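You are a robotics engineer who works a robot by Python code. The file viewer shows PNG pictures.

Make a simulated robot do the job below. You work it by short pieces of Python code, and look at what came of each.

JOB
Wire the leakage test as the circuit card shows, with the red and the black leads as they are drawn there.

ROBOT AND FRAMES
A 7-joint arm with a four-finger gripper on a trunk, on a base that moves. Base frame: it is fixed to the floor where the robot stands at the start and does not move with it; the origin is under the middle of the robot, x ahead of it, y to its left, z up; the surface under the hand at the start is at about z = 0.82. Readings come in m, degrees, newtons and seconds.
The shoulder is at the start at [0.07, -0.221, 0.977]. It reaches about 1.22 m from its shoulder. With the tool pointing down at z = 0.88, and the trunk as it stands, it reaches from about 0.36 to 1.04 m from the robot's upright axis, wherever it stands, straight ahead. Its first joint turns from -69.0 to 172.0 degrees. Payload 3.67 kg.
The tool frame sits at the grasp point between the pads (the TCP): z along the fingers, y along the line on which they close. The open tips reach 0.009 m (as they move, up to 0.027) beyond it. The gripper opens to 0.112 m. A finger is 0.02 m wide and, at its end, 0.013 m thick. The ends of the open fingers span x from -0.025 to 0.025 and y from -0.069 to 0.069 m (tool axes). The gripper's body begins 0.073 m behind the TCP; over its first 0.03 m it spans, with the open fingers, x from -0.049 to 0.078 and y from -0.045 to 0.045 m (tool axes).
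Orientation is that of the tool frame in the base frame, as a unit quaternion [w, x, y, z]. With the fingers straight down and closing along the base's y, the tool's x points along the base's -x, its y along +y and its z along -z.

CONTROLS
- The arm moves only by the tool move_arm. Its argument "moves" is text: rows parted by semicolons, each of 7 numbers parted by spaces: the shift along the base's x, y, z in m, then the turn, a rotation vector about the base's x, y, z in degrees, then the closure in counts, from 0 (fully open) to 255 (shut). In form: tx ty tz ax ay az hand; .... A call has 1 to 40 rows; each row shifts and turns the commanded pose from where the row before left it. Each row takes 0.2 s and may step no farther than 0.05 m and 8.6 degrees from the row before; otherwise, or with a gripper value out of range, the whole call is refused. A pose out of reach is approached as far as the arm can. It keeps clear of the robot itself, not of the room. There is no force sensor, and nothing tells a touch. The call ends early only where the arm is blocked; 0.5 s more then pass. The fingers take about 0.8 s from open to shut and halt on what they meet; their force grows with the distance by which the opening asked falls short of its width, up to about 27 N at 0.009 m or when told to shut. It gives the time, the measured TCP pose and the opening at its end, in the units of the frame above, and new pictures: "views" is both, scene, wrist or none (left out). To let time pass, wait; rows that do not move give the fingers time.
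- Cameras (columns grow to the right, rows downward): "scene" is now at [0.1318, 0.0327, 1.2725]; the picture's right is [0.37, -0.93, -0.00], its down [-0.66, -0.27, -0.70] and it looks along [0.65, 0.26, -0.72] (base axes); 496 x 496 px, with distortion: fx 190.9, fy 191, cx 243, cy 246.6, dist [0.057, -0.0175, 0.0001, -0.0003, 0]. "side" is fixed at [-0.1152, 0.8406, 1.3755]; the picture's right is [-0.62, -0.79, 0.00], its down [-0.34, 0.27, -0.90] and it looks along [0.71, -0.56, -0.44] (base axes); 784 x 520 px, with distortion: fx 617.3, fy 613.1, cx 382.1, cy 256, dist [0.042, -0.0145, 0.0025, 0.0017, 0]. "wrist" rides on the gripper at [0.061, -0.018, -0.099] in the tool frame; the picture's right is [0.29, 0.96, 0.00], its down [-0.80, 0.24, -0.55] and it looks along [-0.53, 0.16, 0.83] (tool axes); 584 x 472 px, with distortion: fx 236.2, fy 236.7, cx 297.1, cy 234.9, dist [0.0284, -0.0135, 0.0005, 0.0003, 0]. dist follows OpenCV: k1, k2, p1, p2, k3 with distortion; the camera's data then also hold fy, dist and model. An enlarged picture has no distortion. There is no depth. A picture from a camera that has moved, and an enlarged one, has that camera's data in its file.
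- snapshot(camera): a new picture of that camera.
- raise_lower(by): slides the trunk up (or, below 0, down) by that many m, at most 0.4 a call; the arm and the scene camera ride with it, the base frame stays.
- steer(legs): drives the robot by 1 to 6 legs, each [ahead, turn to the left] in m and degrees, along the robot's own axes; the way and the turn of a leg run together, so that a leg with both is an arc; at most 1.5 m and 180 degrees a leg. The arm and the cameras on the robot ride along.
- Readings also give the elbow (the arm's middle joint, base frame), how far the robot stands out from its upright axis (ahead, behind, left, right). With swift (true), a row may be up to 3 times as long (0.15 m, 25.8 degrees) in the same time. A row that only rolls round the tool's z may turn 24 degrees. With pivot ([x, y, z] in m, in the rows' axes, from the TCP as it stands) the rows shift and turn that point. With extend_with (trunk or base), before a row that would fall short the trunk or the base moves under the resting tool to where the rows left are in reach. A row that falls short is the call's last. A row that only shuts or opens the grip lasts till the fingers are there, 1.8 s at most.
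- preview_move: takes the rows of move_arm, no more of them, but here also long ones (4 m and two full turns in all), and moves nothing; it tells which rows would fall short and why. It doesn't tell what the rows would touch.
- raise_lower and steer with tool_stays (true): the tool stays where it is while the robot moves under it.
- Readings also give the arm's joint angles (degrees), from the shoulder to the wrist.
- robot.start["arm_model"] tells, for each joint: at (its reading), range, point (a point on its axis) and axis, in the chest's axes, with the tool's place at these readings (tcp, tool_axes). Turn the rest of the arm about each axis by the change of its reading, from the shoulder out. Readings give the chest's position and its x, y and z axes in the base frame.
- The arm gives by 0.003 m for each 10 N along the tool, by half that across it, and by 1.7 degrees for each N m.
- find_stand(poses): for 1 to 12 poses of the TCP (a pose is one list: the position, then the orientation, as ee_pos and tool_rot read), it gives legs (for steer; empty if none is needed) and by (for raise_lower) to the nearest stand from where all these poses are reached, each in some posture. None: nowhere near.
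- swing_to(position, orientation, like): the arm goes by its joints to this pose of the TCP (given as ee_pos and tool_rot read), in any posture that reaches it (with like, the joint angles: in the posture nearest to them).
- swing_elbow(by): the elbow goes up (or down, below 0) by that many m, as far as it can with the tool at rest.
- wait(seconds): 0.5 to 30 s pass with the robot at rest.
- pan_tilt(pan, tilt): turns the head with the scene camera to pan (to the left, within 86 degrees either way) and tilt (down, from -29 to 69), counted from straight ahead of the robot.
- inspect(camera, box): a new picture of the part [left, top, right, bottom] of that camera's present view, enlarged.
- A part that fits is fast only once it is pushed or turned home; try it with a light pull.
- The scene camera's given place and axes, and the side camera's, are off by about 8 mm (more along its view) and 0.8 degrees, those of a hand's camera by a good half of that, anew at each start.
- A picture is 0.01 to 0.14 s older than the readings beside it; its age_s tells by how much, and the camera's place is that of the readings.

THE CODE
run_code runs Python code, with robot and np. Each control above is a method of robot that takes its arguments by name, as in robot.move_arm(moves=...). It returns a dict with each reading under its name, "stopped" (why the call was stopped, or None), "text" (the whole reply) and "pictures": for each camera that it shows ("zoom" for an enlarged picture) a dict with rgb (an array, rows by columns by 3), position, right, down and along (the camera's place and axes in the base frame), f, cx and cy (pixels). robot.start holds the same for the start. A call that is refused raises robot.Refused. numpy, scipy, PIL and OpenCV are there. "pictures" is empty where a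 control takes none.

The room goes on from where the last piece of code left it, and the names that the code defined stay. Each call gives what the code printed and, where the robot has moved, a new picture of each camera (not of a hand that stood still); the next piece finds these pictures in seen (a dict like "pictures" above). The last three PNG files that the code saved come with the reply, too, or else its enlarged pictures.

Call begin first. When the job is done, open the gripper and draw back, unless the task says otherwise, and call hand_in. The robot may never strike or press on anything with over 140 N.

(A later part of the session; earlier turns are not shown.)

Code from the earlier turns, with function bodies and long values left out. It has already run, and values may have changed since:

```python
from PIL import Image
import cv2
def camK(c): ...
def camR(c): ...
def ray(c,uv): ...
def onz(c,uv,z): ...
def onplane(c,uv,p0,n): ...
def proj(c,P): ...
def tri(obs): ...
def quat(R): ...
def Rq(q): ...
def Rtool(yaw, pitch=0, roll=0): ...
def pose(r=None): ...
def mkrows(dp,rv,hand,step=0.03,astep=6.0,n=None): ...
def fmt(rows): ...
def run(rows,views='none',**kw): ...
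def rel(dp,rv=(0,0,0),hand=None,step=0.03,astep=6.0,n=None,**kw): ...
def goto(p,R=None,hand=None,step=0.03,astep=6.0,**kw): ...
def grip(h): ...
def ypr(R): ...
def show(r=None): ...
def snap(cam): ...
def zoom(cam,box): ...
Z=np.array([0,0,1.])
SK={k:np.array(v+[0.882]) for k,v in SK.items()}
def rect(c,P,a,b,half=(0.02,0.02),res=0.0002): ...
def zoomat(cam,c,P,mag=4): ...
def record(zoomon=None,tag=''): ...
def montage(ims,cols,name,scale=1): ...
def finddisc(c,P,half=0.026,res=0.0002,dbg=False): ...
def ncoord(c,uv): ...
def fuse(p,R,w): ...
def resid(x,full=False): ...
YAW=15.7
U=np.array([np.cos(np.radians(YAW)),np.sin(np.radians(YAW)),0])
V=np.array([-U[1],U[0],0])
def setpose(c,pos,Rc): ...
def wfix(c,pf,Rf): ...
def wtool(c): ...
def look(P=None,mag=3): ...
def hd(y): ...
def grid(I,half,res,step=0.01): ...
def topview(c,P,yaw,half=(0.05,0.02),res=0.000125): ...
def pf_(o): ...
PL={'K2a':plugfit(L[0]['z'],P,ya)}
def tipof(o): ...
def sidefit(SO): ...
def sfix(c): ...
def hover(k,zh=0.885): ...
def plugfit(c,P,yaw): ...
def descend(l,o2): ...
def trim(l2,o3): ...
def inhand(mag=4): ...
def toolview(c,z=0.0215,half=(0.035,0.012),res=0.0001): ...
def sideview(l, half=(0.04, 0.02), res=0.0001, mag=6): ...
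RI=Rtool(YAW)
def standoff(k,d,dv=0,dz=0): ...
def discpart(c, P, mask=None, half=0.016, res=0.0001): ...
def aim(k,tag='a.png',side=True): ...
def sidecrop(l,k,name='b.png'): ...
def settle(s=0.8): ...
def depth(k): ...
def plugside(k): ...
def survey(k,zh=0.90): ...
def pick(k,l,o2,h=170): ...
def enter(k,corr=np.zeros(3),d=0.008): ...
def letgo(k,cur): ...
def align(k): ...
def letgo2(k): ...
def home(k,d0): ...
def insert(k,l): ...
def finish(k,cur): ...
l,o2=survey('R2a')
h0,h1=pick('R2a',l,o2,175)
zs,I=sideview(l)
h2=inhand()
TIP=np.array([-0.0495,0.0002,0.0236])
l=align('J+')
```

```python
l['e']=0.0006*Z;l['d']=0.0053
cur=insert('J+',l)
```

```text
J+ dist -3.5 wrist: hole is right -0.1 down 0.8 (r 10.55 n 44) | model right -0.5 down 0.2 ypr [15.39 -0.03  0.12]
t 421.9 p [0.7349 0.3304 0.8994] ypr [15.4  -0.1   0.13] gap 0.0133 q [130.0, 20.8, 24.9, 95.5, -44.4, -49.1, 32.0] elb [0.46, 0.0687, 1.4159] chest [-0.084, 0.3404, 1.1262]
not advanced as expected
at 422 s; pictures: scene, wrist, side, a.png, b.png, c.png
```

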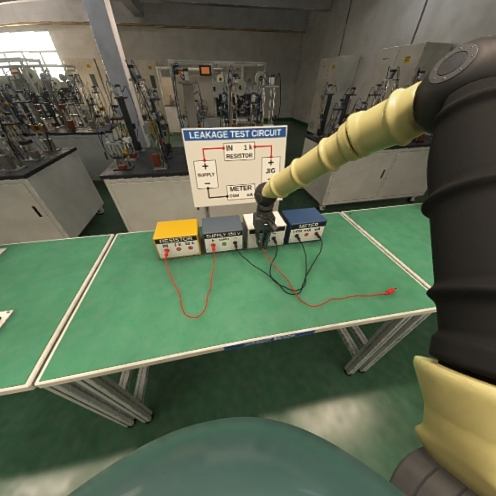

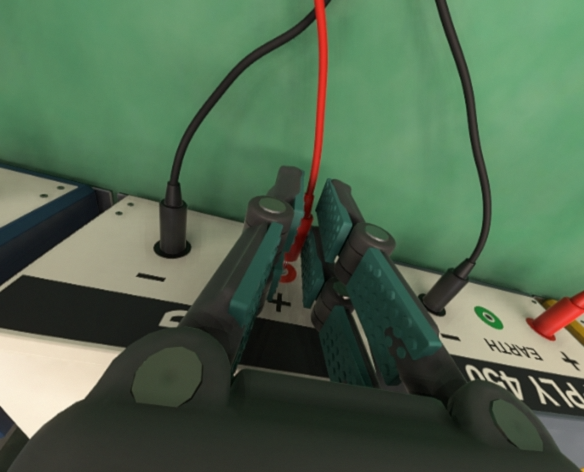

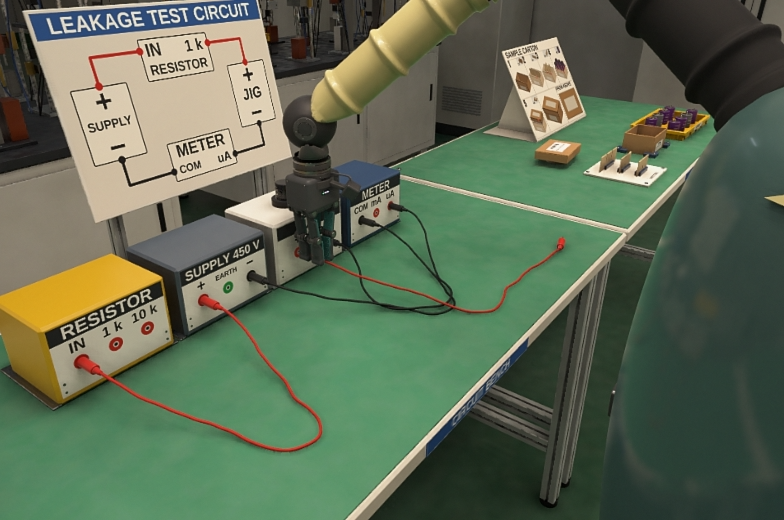

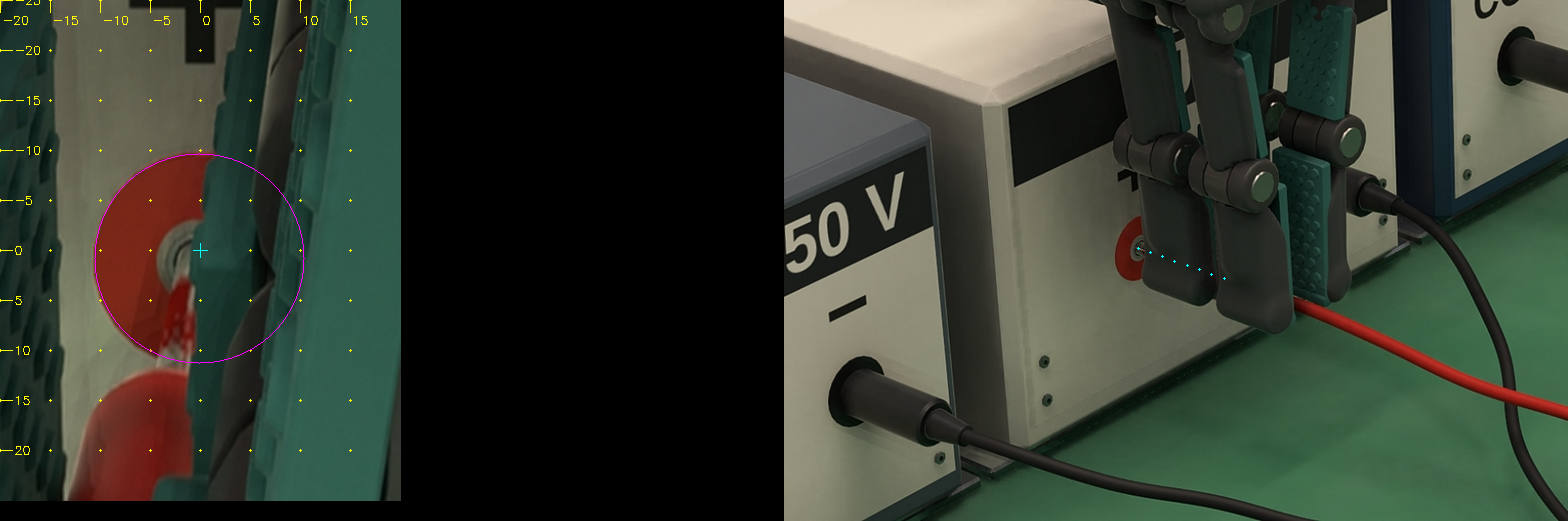

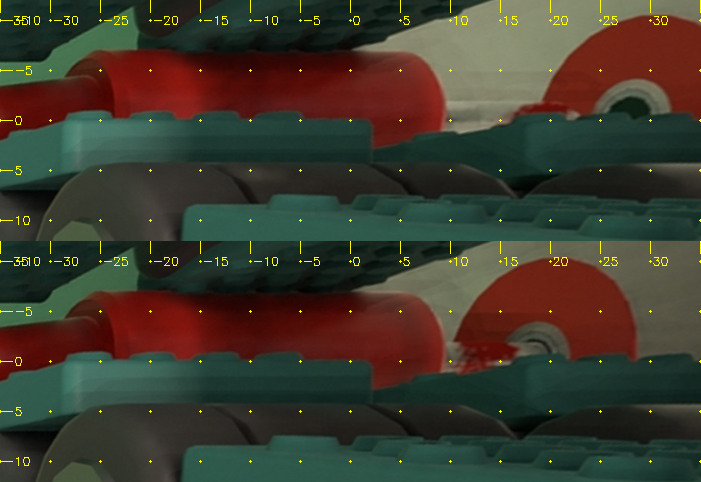

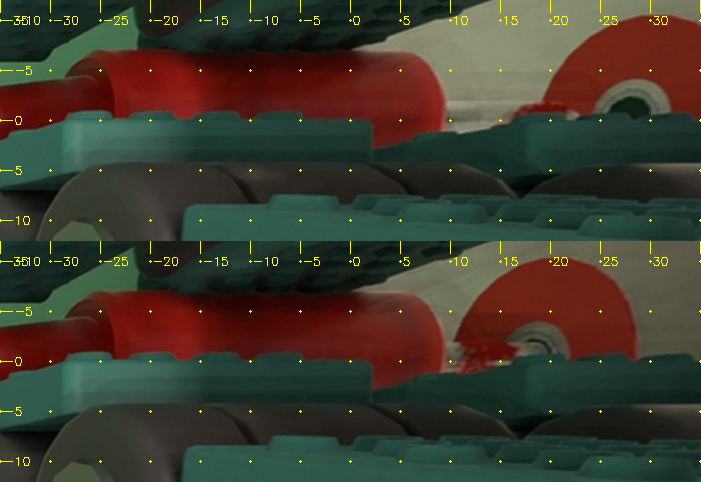

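```python
hA=inhand()
rel(0.004*U,step=0.001);settle();l=depth('J+');montage([toolview(hA),toolview(inhand())],2,'a.png')
dd=-(SK['J+']-(l['p']+l['R']@TIP))@U
if dd>0.0062: cur=home('J+',0.0085)
```

```text
depth 8.2  hole right 0.2 down 0.4 ypr [15.88 -0.16 -0.03] gap 0.0133 q [129.7, 20.6, 25.0, 94.9, -44.2, -49.6, 31.4]
cmd 13.0 depth 12.0  hole right -0.3 down 0.1 ypr [15.8  -0.05 -0.  ] gap 0.0133 q [129.3, 20.5, 25.1, 94.2, -44.1, -49.7, 31.1]
cmd 19.0 depth 16.3  hole right 0.1 down 0.3 ypr [15.74 -0.28 -0.14] gap 0.0133 q [128.9, 20.3, 25.3, 93.2, -43.7, -50.3, 30.8]
cmd 21.5 depth 19.0  hole right 0.3 down -0.1 ypr [15.74 -0.2  -0.07] gap 0.0133 q [128.7, 20.2, 25.3, 92.9, -43.6, -50.4, 30.6]
cmd 23.5 depth 18.5  hole right 0.1 down -0.1 ypr [15.8  -0.42 -0.06] gap 0.0133 q [128.6, 20.2, 25.4, 92.6, -43.4, -50.8, 30.3]
cmd 16.5 depth 18.8  hole right -0.2 down 0.0 ypr [15.98  0.33  0.07] gap 0.0133 q [128.8, 20.8, 25.7, 93.4, -44.7, -49.9, 31.1]
at 432 s; pictures: scene, wrist, side, a.png, b.png
```

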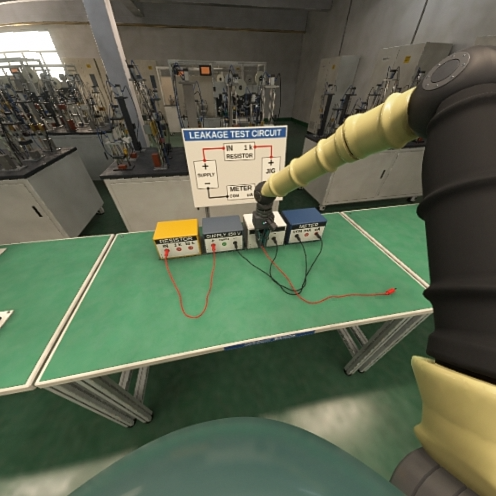

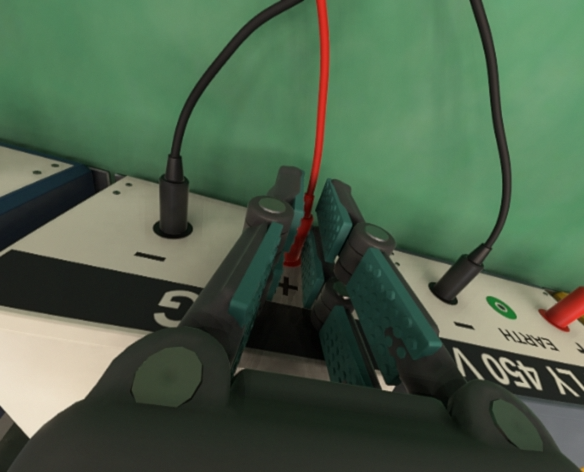

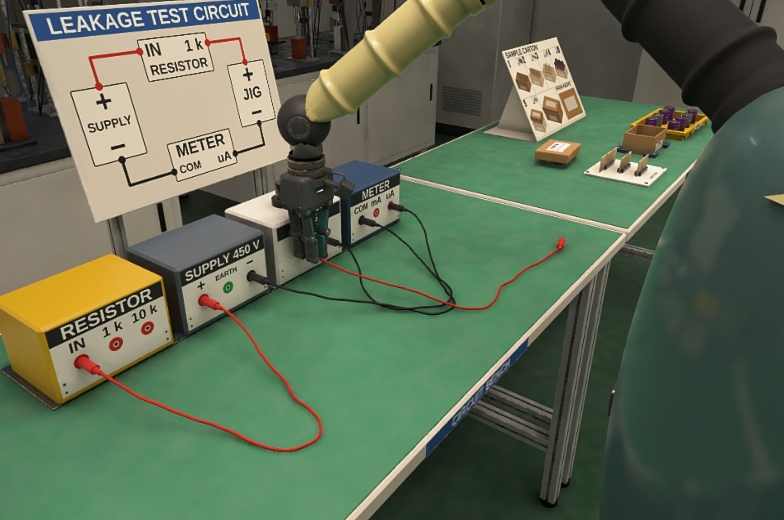

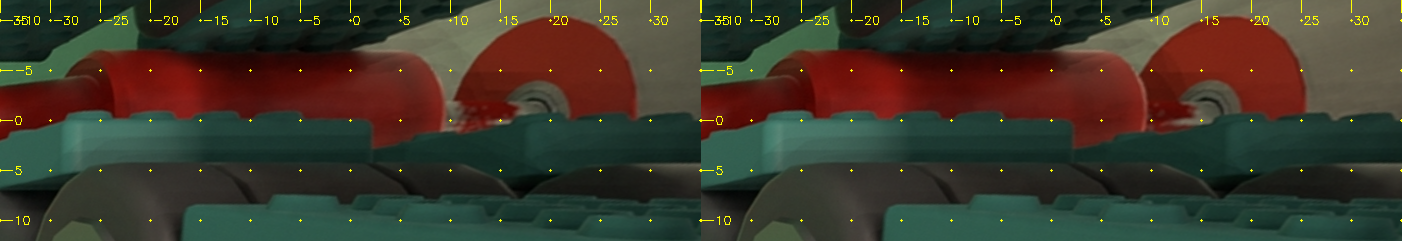

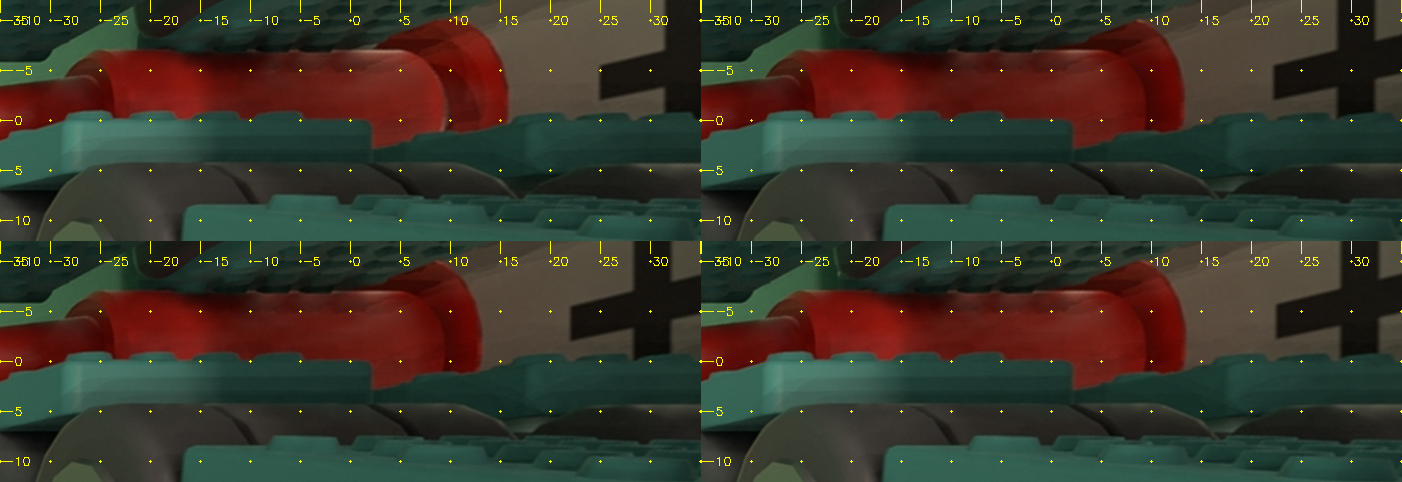

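```python
rel((0.023-cur)*U,step=0.001);rel(-0.003*U,step=0.001);settle(0.5);letgo2('J+')
goto([0.67,0.28,0.99],Rtool(5))
goto([0.59,-0.10,0.98],Rtool(-55))
PL['R2b']={'c':np.array([0.575,-0.153,0.829]),'yaw':-62.}
l,o2=survey('R2b')
```

```text
R2b c [ 0.5736 -0.1557  0.829 ] yaw -59.5 len 32.5 dia 13.5 tip 33.5 moved [-0.0014 -0.0027  0.    ]
t 446.3 p [ 0.5814 -0.1547  0.9017] ypr [-61.85   0.43  -0.28] gap 0.0461 q [161.1, 39.3, -27.1, 111.9, -40.3, -37.6, 67.1] elb [0.2677, -0.1535, 1.4871] chest [-0.0838, 0.342, 1.1269]
at 446 s; pictures: scene, wrist, side, c.png, a.png
```

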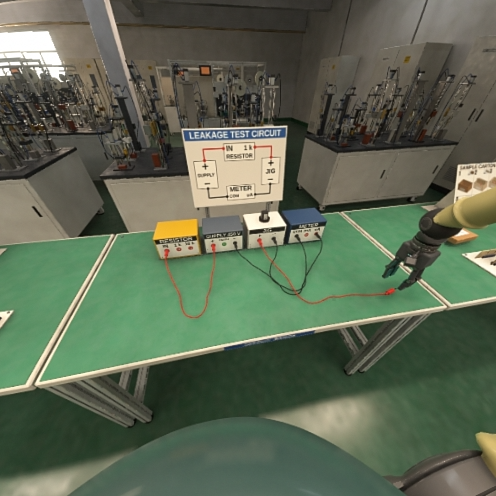

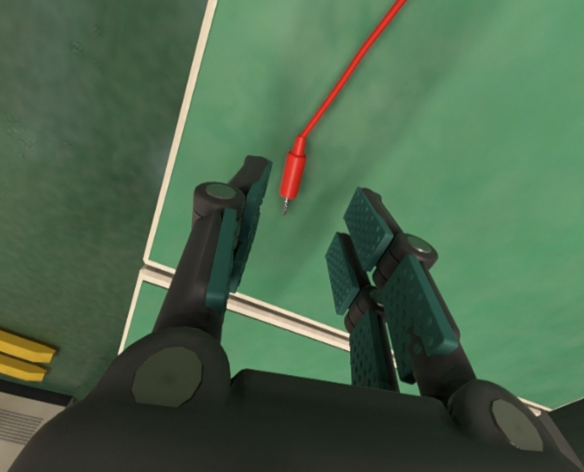

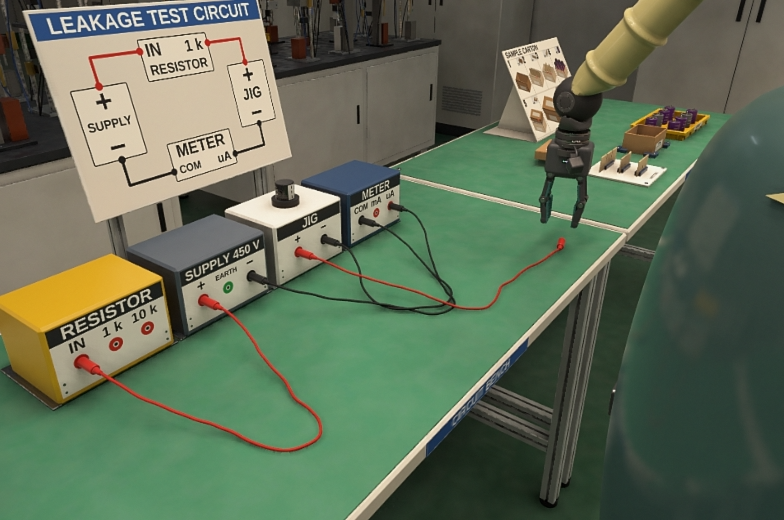

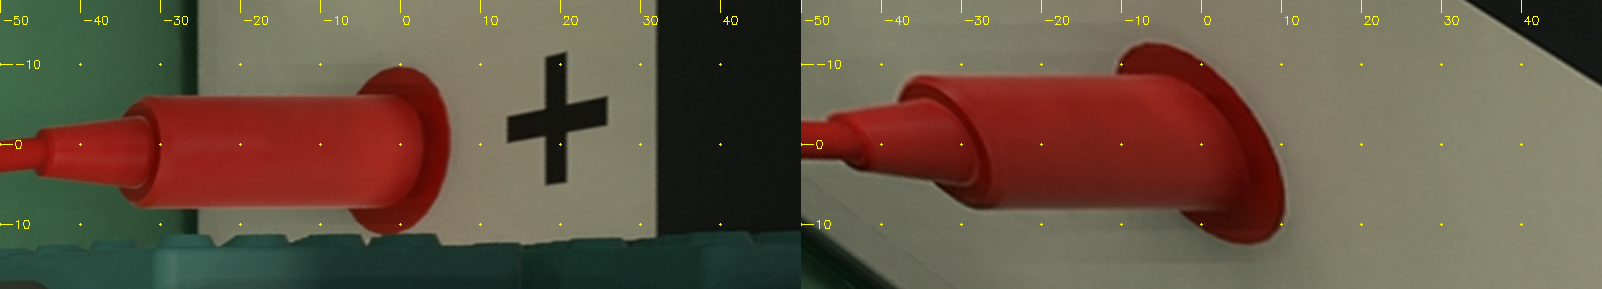

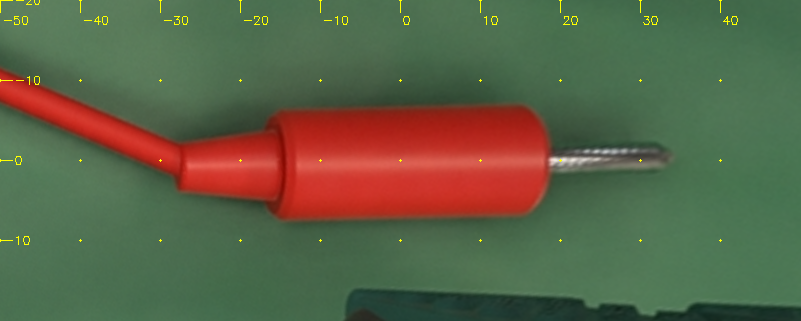

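```python
GZ=0.8497
h0,h1=pick('R2b',l,o2,170)
goto([0.60,-0.07,0.98],Rtool(-50),step=0.014)
goto([0.62,0.08,1.10],Rtool(-25),step=0.014)
goto([0.615,0.26,1.17],Rtool(5),step=0.014);settle();show()
montage([toolview(h0),toolview(inhand())],2,'a.png')
```

```text
hover in tool [-0.0136  0.0009  0.0376] z 0.8666244373634708
down in tool [-0.016  -0.0016  0.0193] z 0.8483972518980474 dyaw -0.22097633607865674
t 452.5 p [ 0.5649 -0.1441  0.8497] ypr [-58.67   0.01  -0.26] gap 0.0131 q [156.5, 40.3, -26.7, 114.2, -42.9, -31.6, 67.0] elb [0.2914, -0.1577, 1.4669] chest [-0.0845, 0.3414, 1.1265]
t 463.7 p [0.6138 0.259  1.1679] ypr [ 5.04 -0.1   0.23] gap 0.0131 q [160.8, 26.0, 20.4, 108.0, -33.2, -65.2, 36.5] elb [0.2679, -0.0271, 1.5608] chest [-0.0848, 0.3416, 1.1268]
at 464 s; pictures: scene, wrist, side, a.png
```

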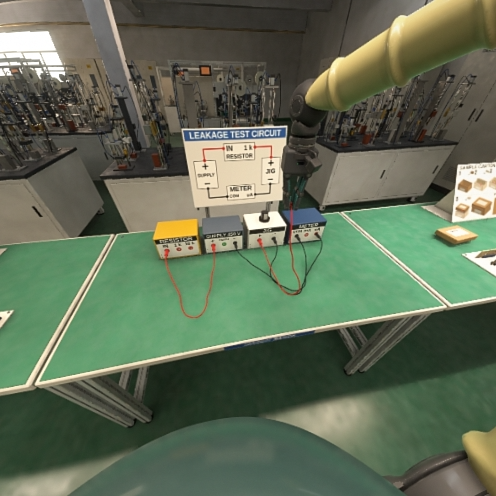

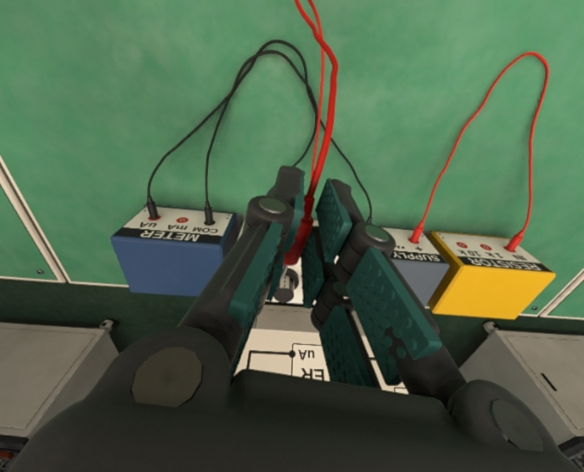

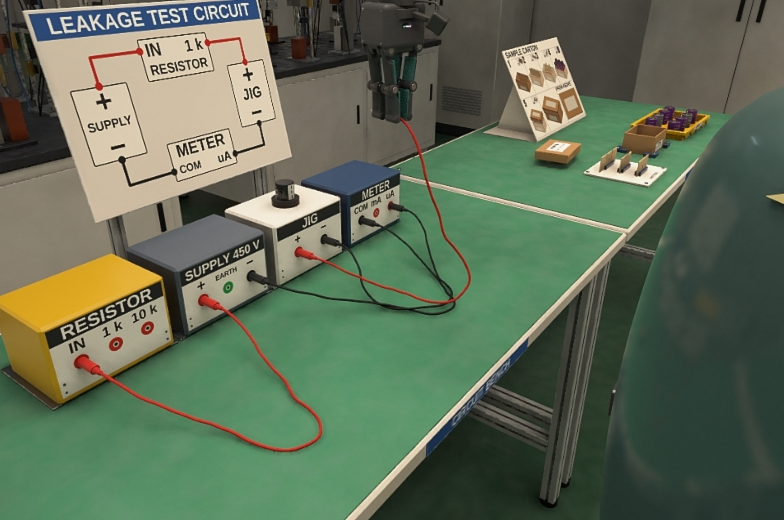

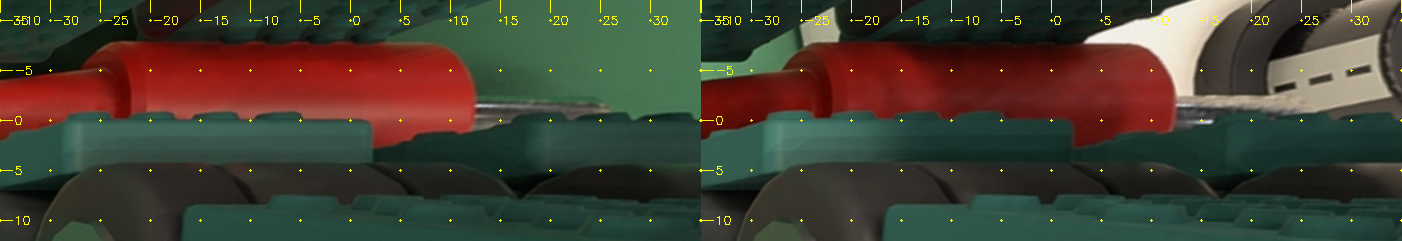

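```python
goto([0.585,0.45,1.14],Rtool(35),step=0.014)
goto([0.56,0.60,1.03],Rtool(60),step=0.014)
goto(SK['1k']-0.12*U+0.07*Z-0.02*V,Rtool(71),step=0.012);settle();show()
l=look();zs,I=sideview(l);h2=inhand()
montage([I,np.vstack([toolview(h0),toolview(h2)])],2,'a.png')
```

```text
t 474.1 p [0.5707 0.6419 0.9466] ypr [71.36  0.16  0.03] gap 0.0131 q [128.4, 0.7, 45.3, 94.3, -44.2, -53.6, 3.6] elb [0.443, 0.2584, 1.4274] chest [-0.0845, 0.3417, 1.1279]
at 474 s; pictures: scene, wrist, side, a.png
```

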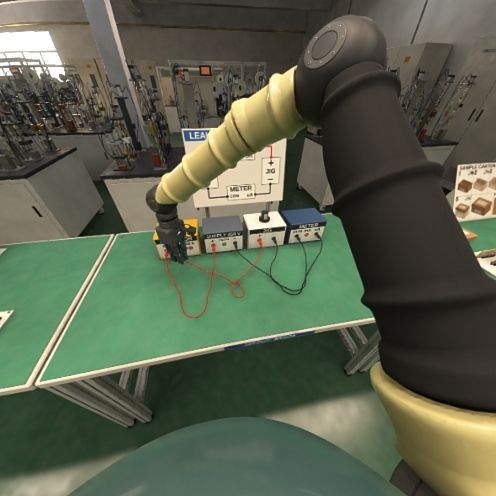

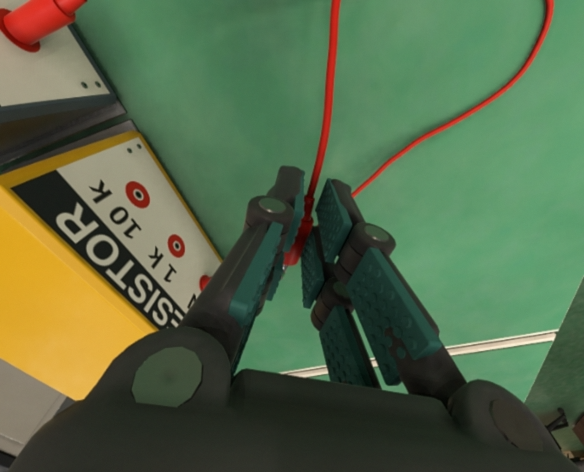

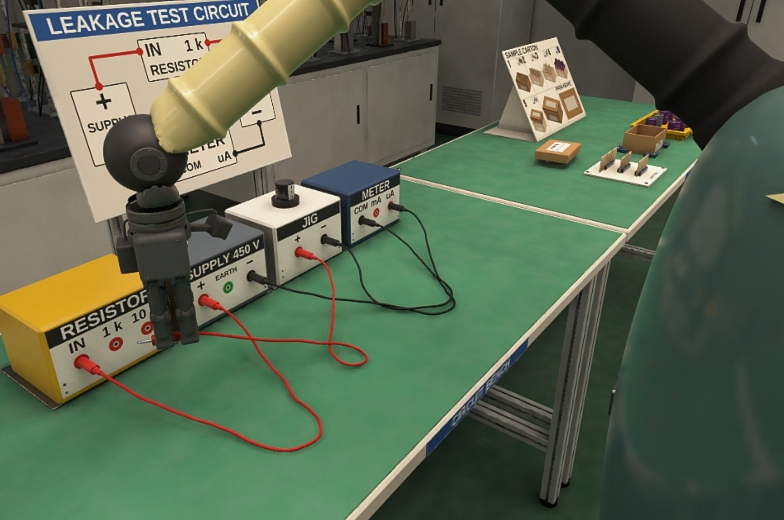

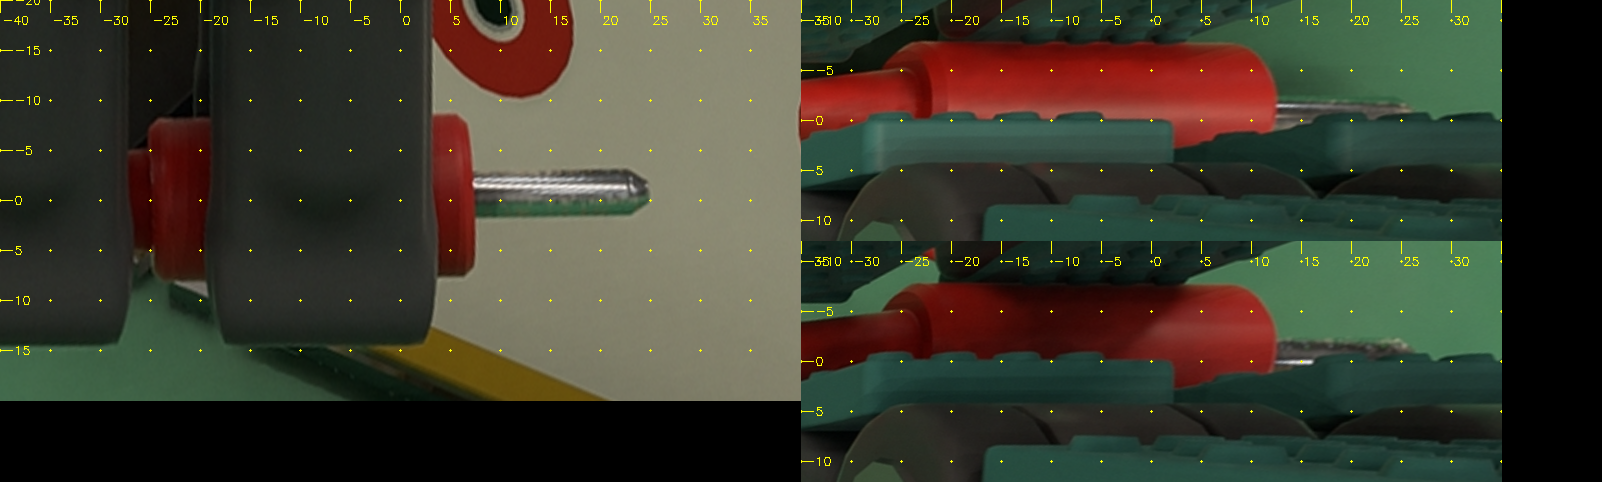

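```python
TIP=np.array([-0.0494,0.0003,0.0201])
goto(standoff('1k',0.035,dz=0.05),RI,step=0.012)
l=align('1k')
```

```text
1k dist 12.2 wrist: hole is right 2.5 down -0.5 (r 10.56 n 47) | model right 2.1 down 0.6 ypr [15.86 -0.08 -0.11]
1k dist 5.4 wrist: hole is right -0.5 down -1.0 (r 10.50 n 48) | model right -0.1 down -0.8 ypr [15.86 -0.03 -0.1 ]
1k dist 4.8 wrist: hole is right 0.7 down -0.9 (r 10.48 n 49) | model right 0.8 down -0.8 ypr [15.85 -0.05 -0.13]
1k dist 5.9 wrist: hole is right -1.0 down -1.1 (r 10.51 n 49) | model right -0.4 down -0.5 ypr [15.83 -0.05 -0.07]
1k dist 5.0 wrist: hole is right 0.3 down 0.1 (r 10.51 n 47) | model right 0.2 down 0.4 ypr [15.86 -0.08 -0.07]
at 487 s; pictures: scene, wrist, side, a.png, b.png
```

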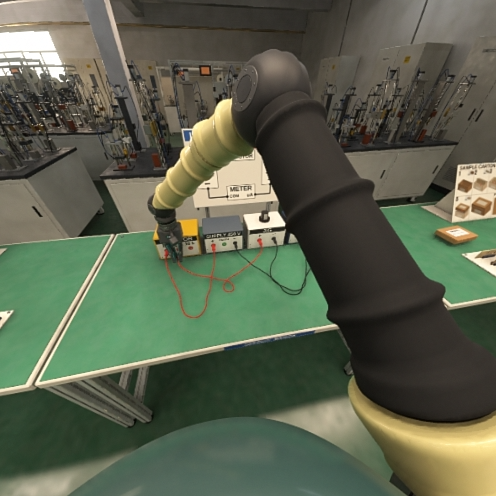

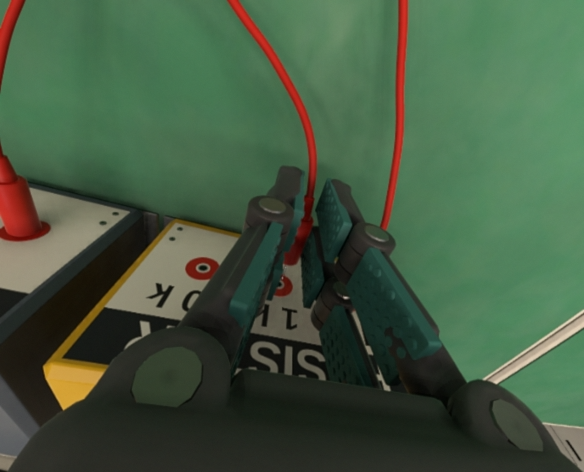

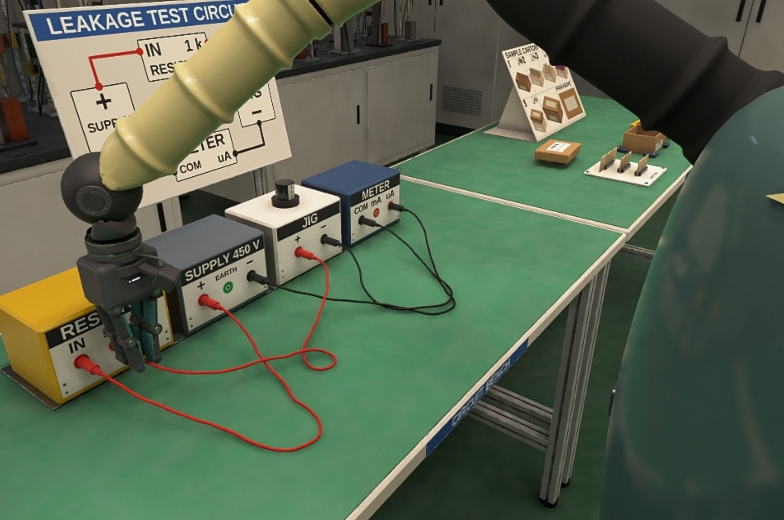

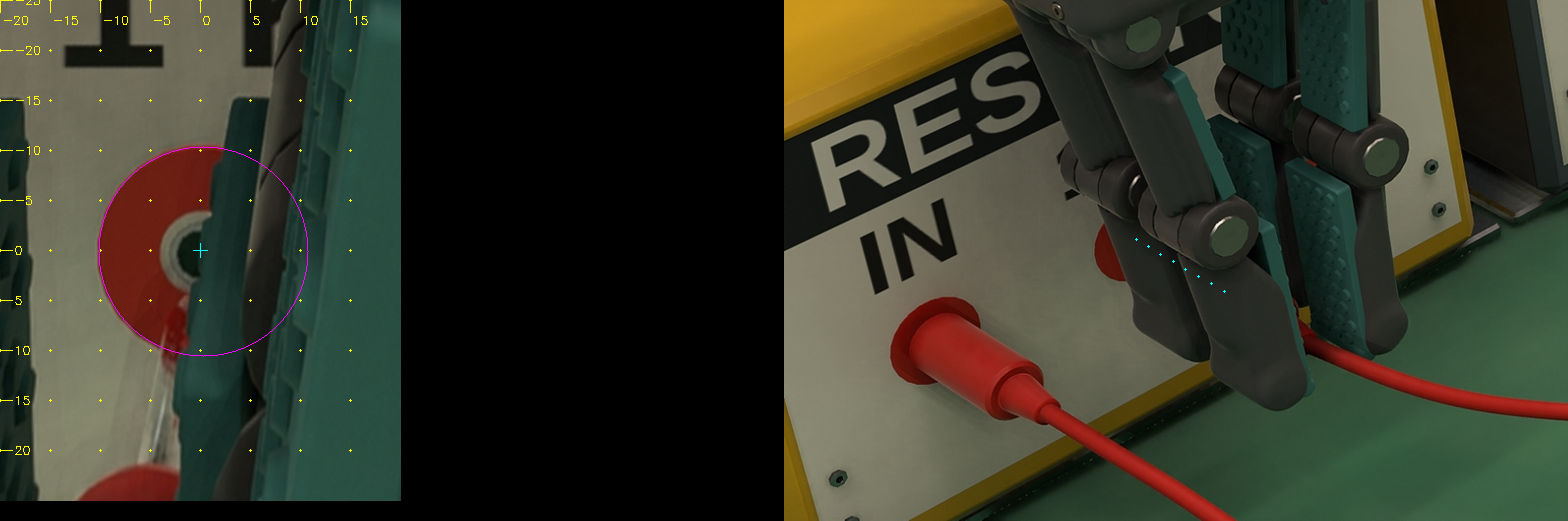

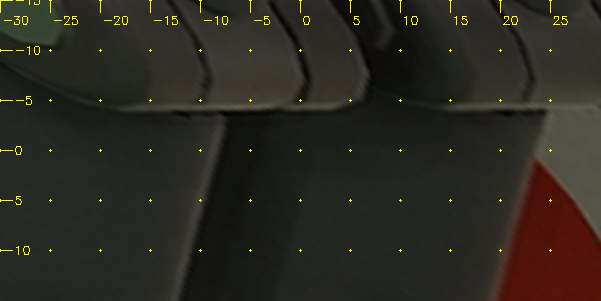

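```python
cur=insert('1k',l)
```

```text
1k dist -5.0 wrist: hole is right 0.3 down -0.4 (r 10.50 n 48) | model right 0.0 down 0.2 ypr [15.52 -0.05 -0.12]
t 490.3 p [0.6381 0.6827 0.8956] ypr [15.51 -0.02 -0.11] gap 0.0131 q [125.2, -10.1, 33.8, 80.5, -28.6, -51.1, 45.1] elb [0.431, 0.3467, 1.3944] chest [-0.0845, 0.3416, 1.1279]
cmd 13.0 depth 10.8  hole right -0.3 down 0.2 ypr [15.81 -0.38 -0.1 ] gap 0.0131 q [124.6, -10.0, 33.9, 79.2, -28.4, -52.0, 44.1]
cmd 19.0 depth 13.3  hole right -0.0 down 0.1 ypr [15.58 -0.75 -0.21] gap 0.0131 q [124.2, -10.1, 33.8, 78.3, -28.2, -52.8, 43.9]
cmd 21.5 depth 18.4  hole right -0.2 down 1.4 ypr [15.63 -0.56 -0.18] gap 0.0131 q [123.9, -10.2, 33.7, 77.6, -28.2, -52.9, 43.6]
cmd 23.5 depth 17.5  hole right 0.8 down 0.8 ypr [15.76 -0.83 -0.12] gap 0.0131 q [123.8, -10.1, 33.8, 77.4, -28.0, -53.2, 43.3]
cmd 16.5 depth 17.4  hole right 0.4 down 1.2 ypr [15.48  0.17 -0.13] gap 0.0131 q [124.4, -10.4, 33.4, 78.4, -28.3, -51.9, 44.1]
at 500 s; pictures: scene, wrist, side, a.png, c.png, b.png
```

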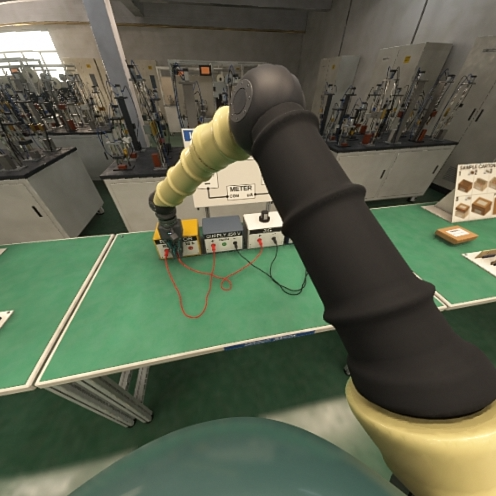

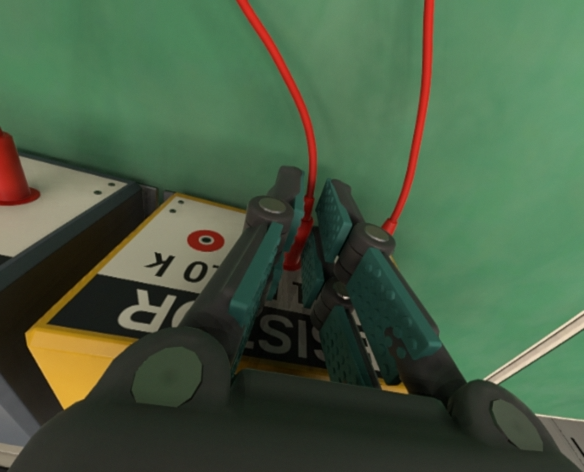

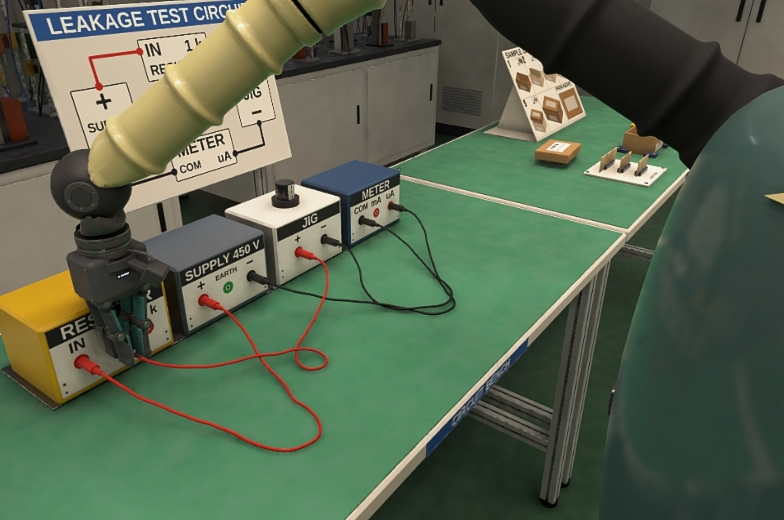

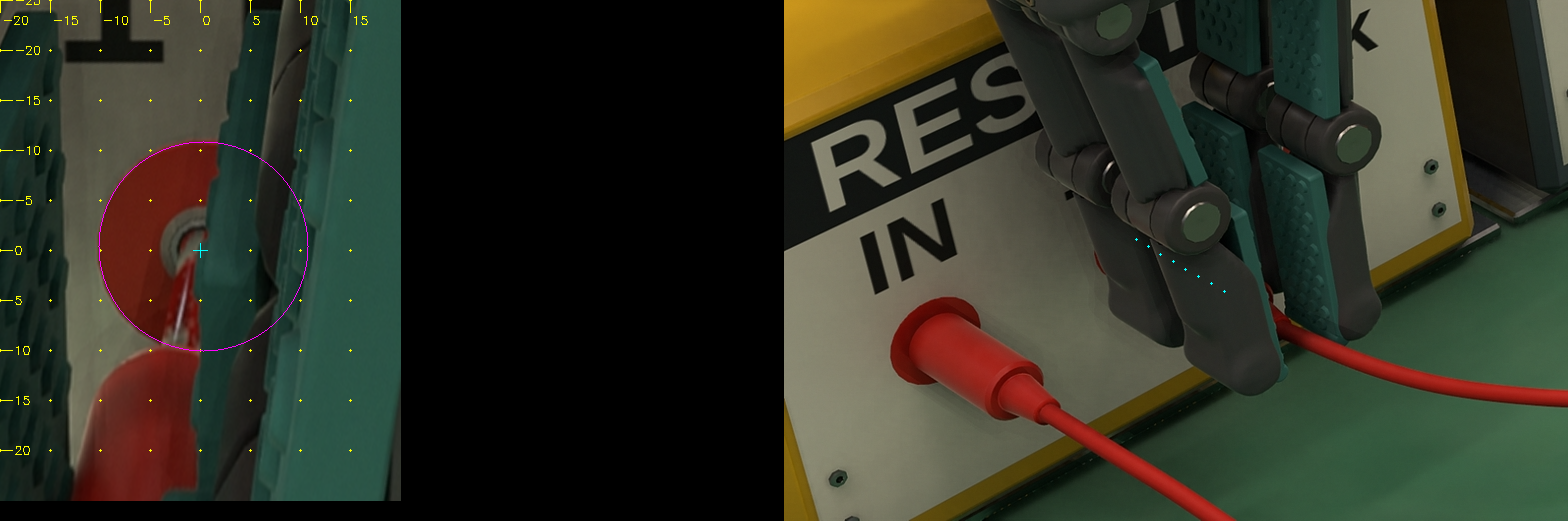

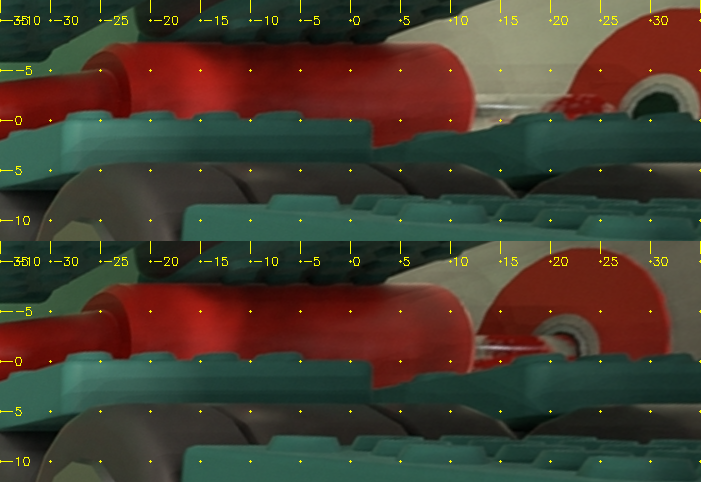

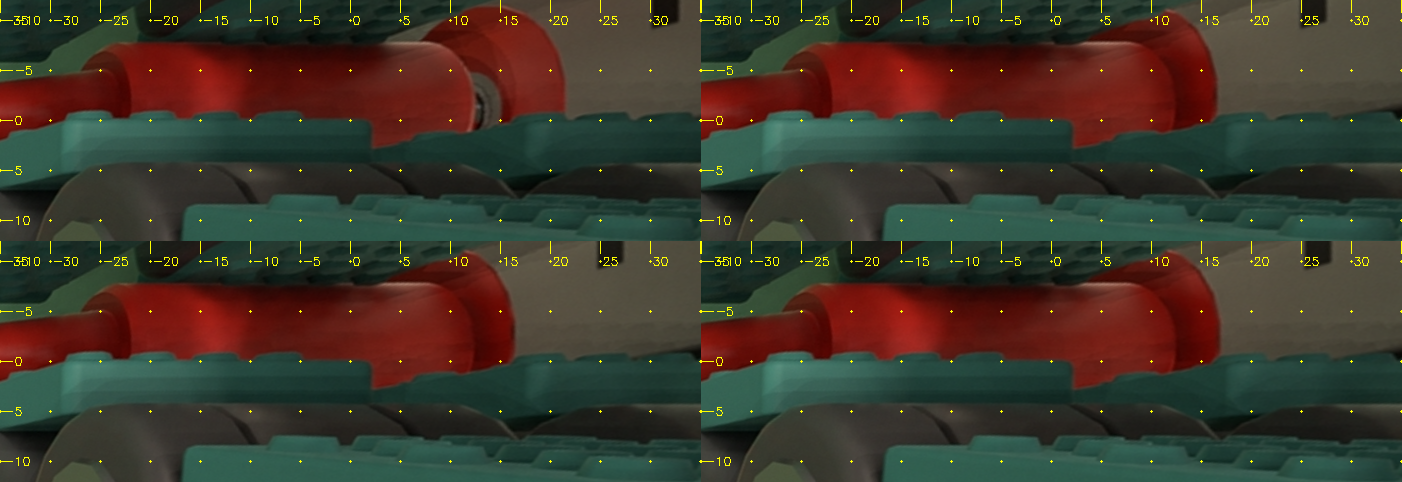

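```python
rel((0.023-cur)*U,step=0.001);rel(-0.0035*U,step=0.001);settle(0.5);letgo2('1k')
goto(SK['1k']-0.055*U+0.11*Z,RI,step=0.015)
grip(60)
ims=[]
for k in ['IN','1k','S+','S-','J+','J-','COM','uA']:
    goto(SK[k]-0.055*U+0.11*Z+0.01*V,RI,step=0.025);settle(0.5)
    l=look(SK[k]-0.015*U,5);T=topview(l['z'],SK[k]-0.005*U,YAW,(0.045,0.016));cv2.putText(T,k,(30,240),0,0.9,(255,255,255),2);ims.append(T)
montage(ims,2,'a.png')
```

```text
at 526 s; pictures: scene, wrist, side, c.png, a.png
```

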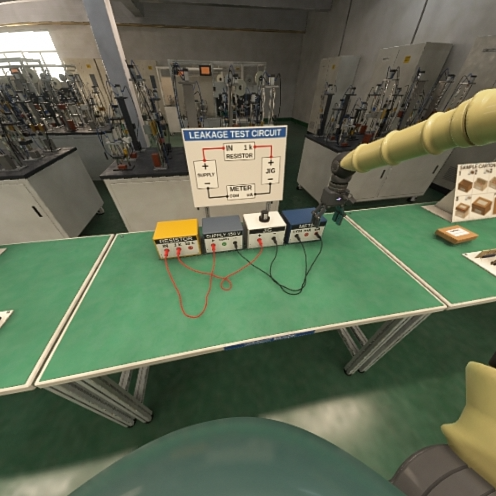

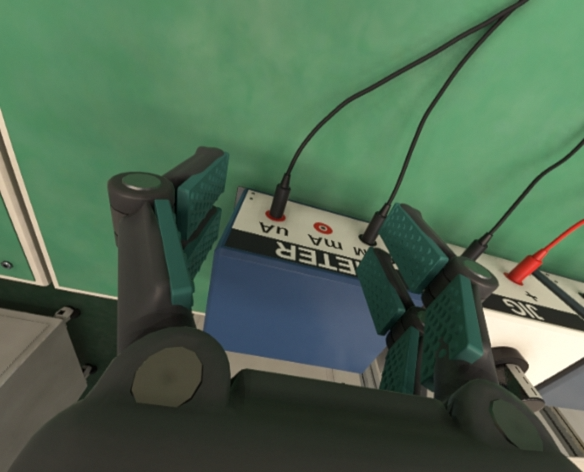

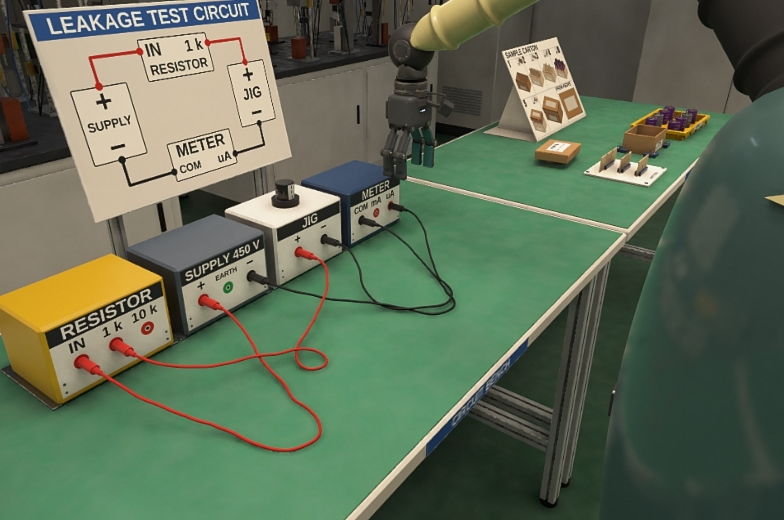

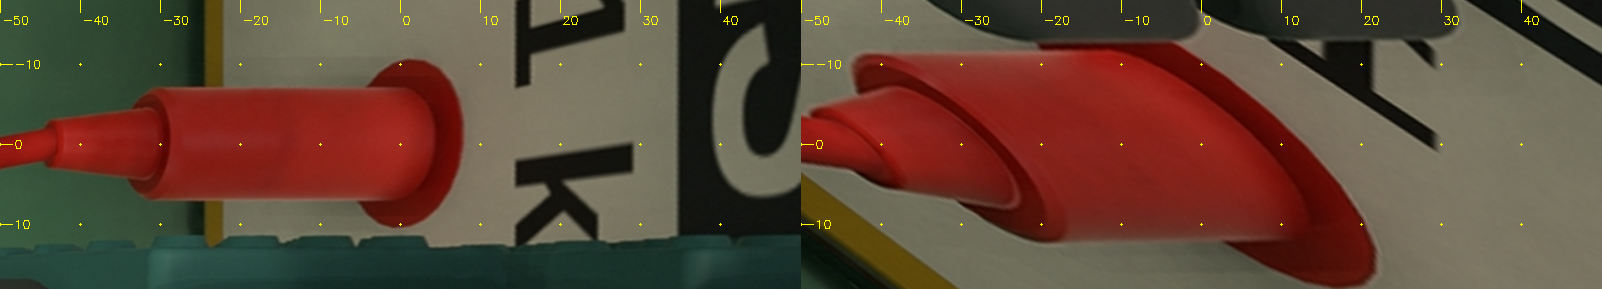

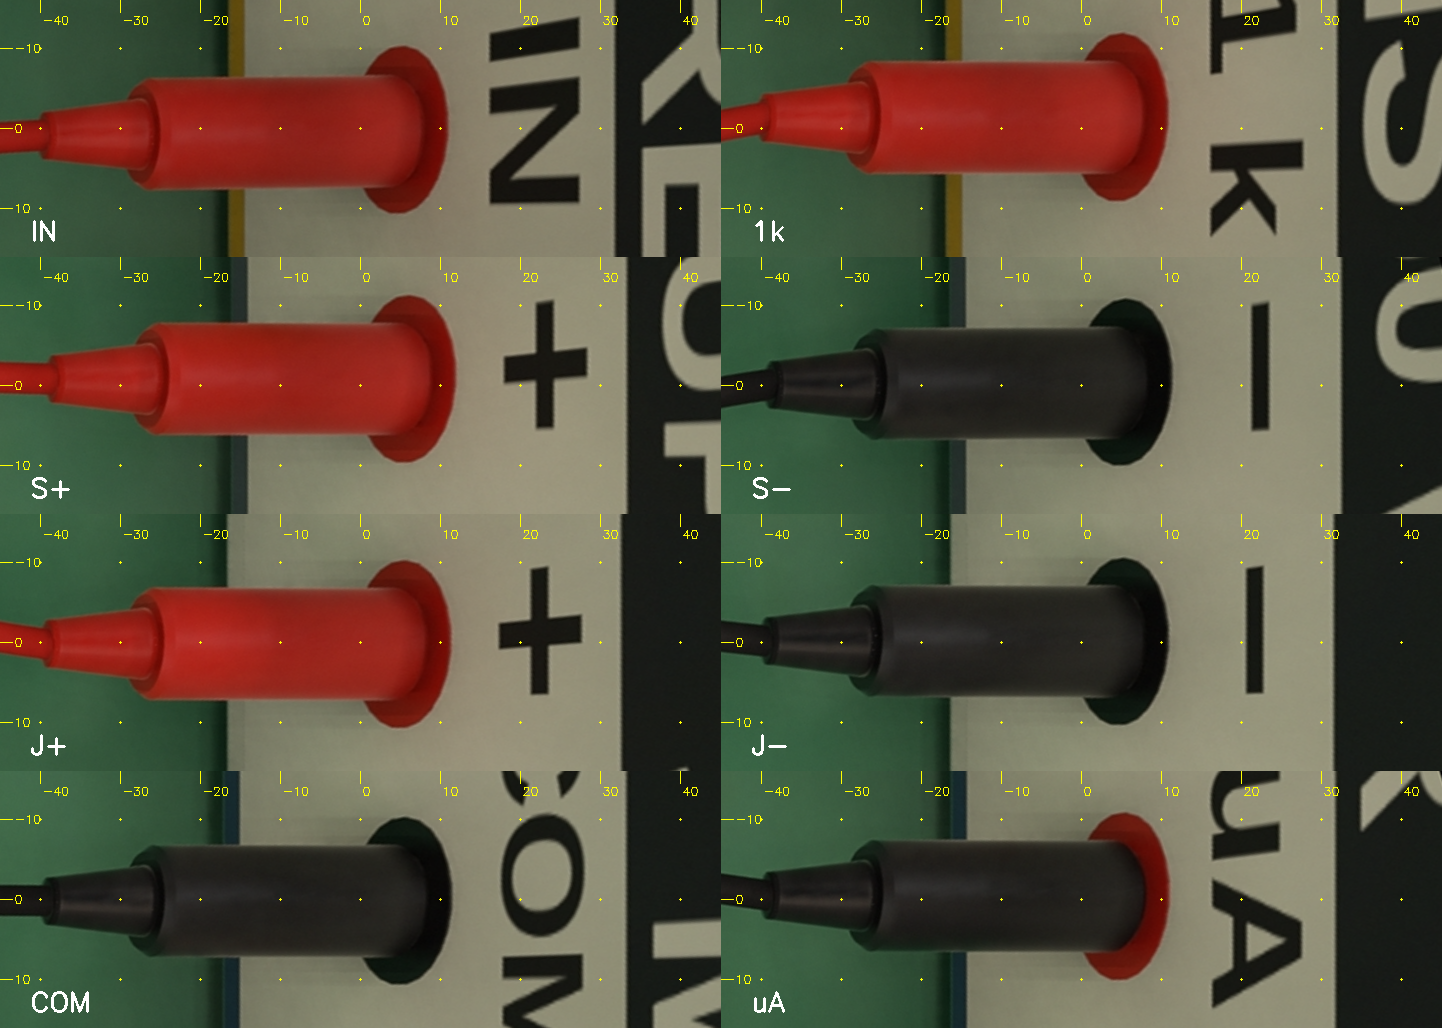

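```python
goto([0.60,0.05,1.10],RI,hand=0,step=0.025);settle(3);show()
z=zoom('side',[0,150,520,480]);Image.fromarray(z['rgb']).save('a.png')
z=zoom('scene',[140,120,340,325]);Image.fromarray(z['rgb']).resize((744,744),Image.LANCZOS).save('b.png')
```

```text
t 532.7 p [0.6008 0.049  1.0987] ypr [15.74  0.13  0.1 ] gap 0.1123 q [168.9, 50.3, 9.9, 114.3, -54.8, -71.5, 23.5] elb [0.2224, -0.221, 1.4503] chest [-0.0855, 0.3415, 1.1259]
at 533 s; pictures: scene, wrist, side, a.png, b.png
```

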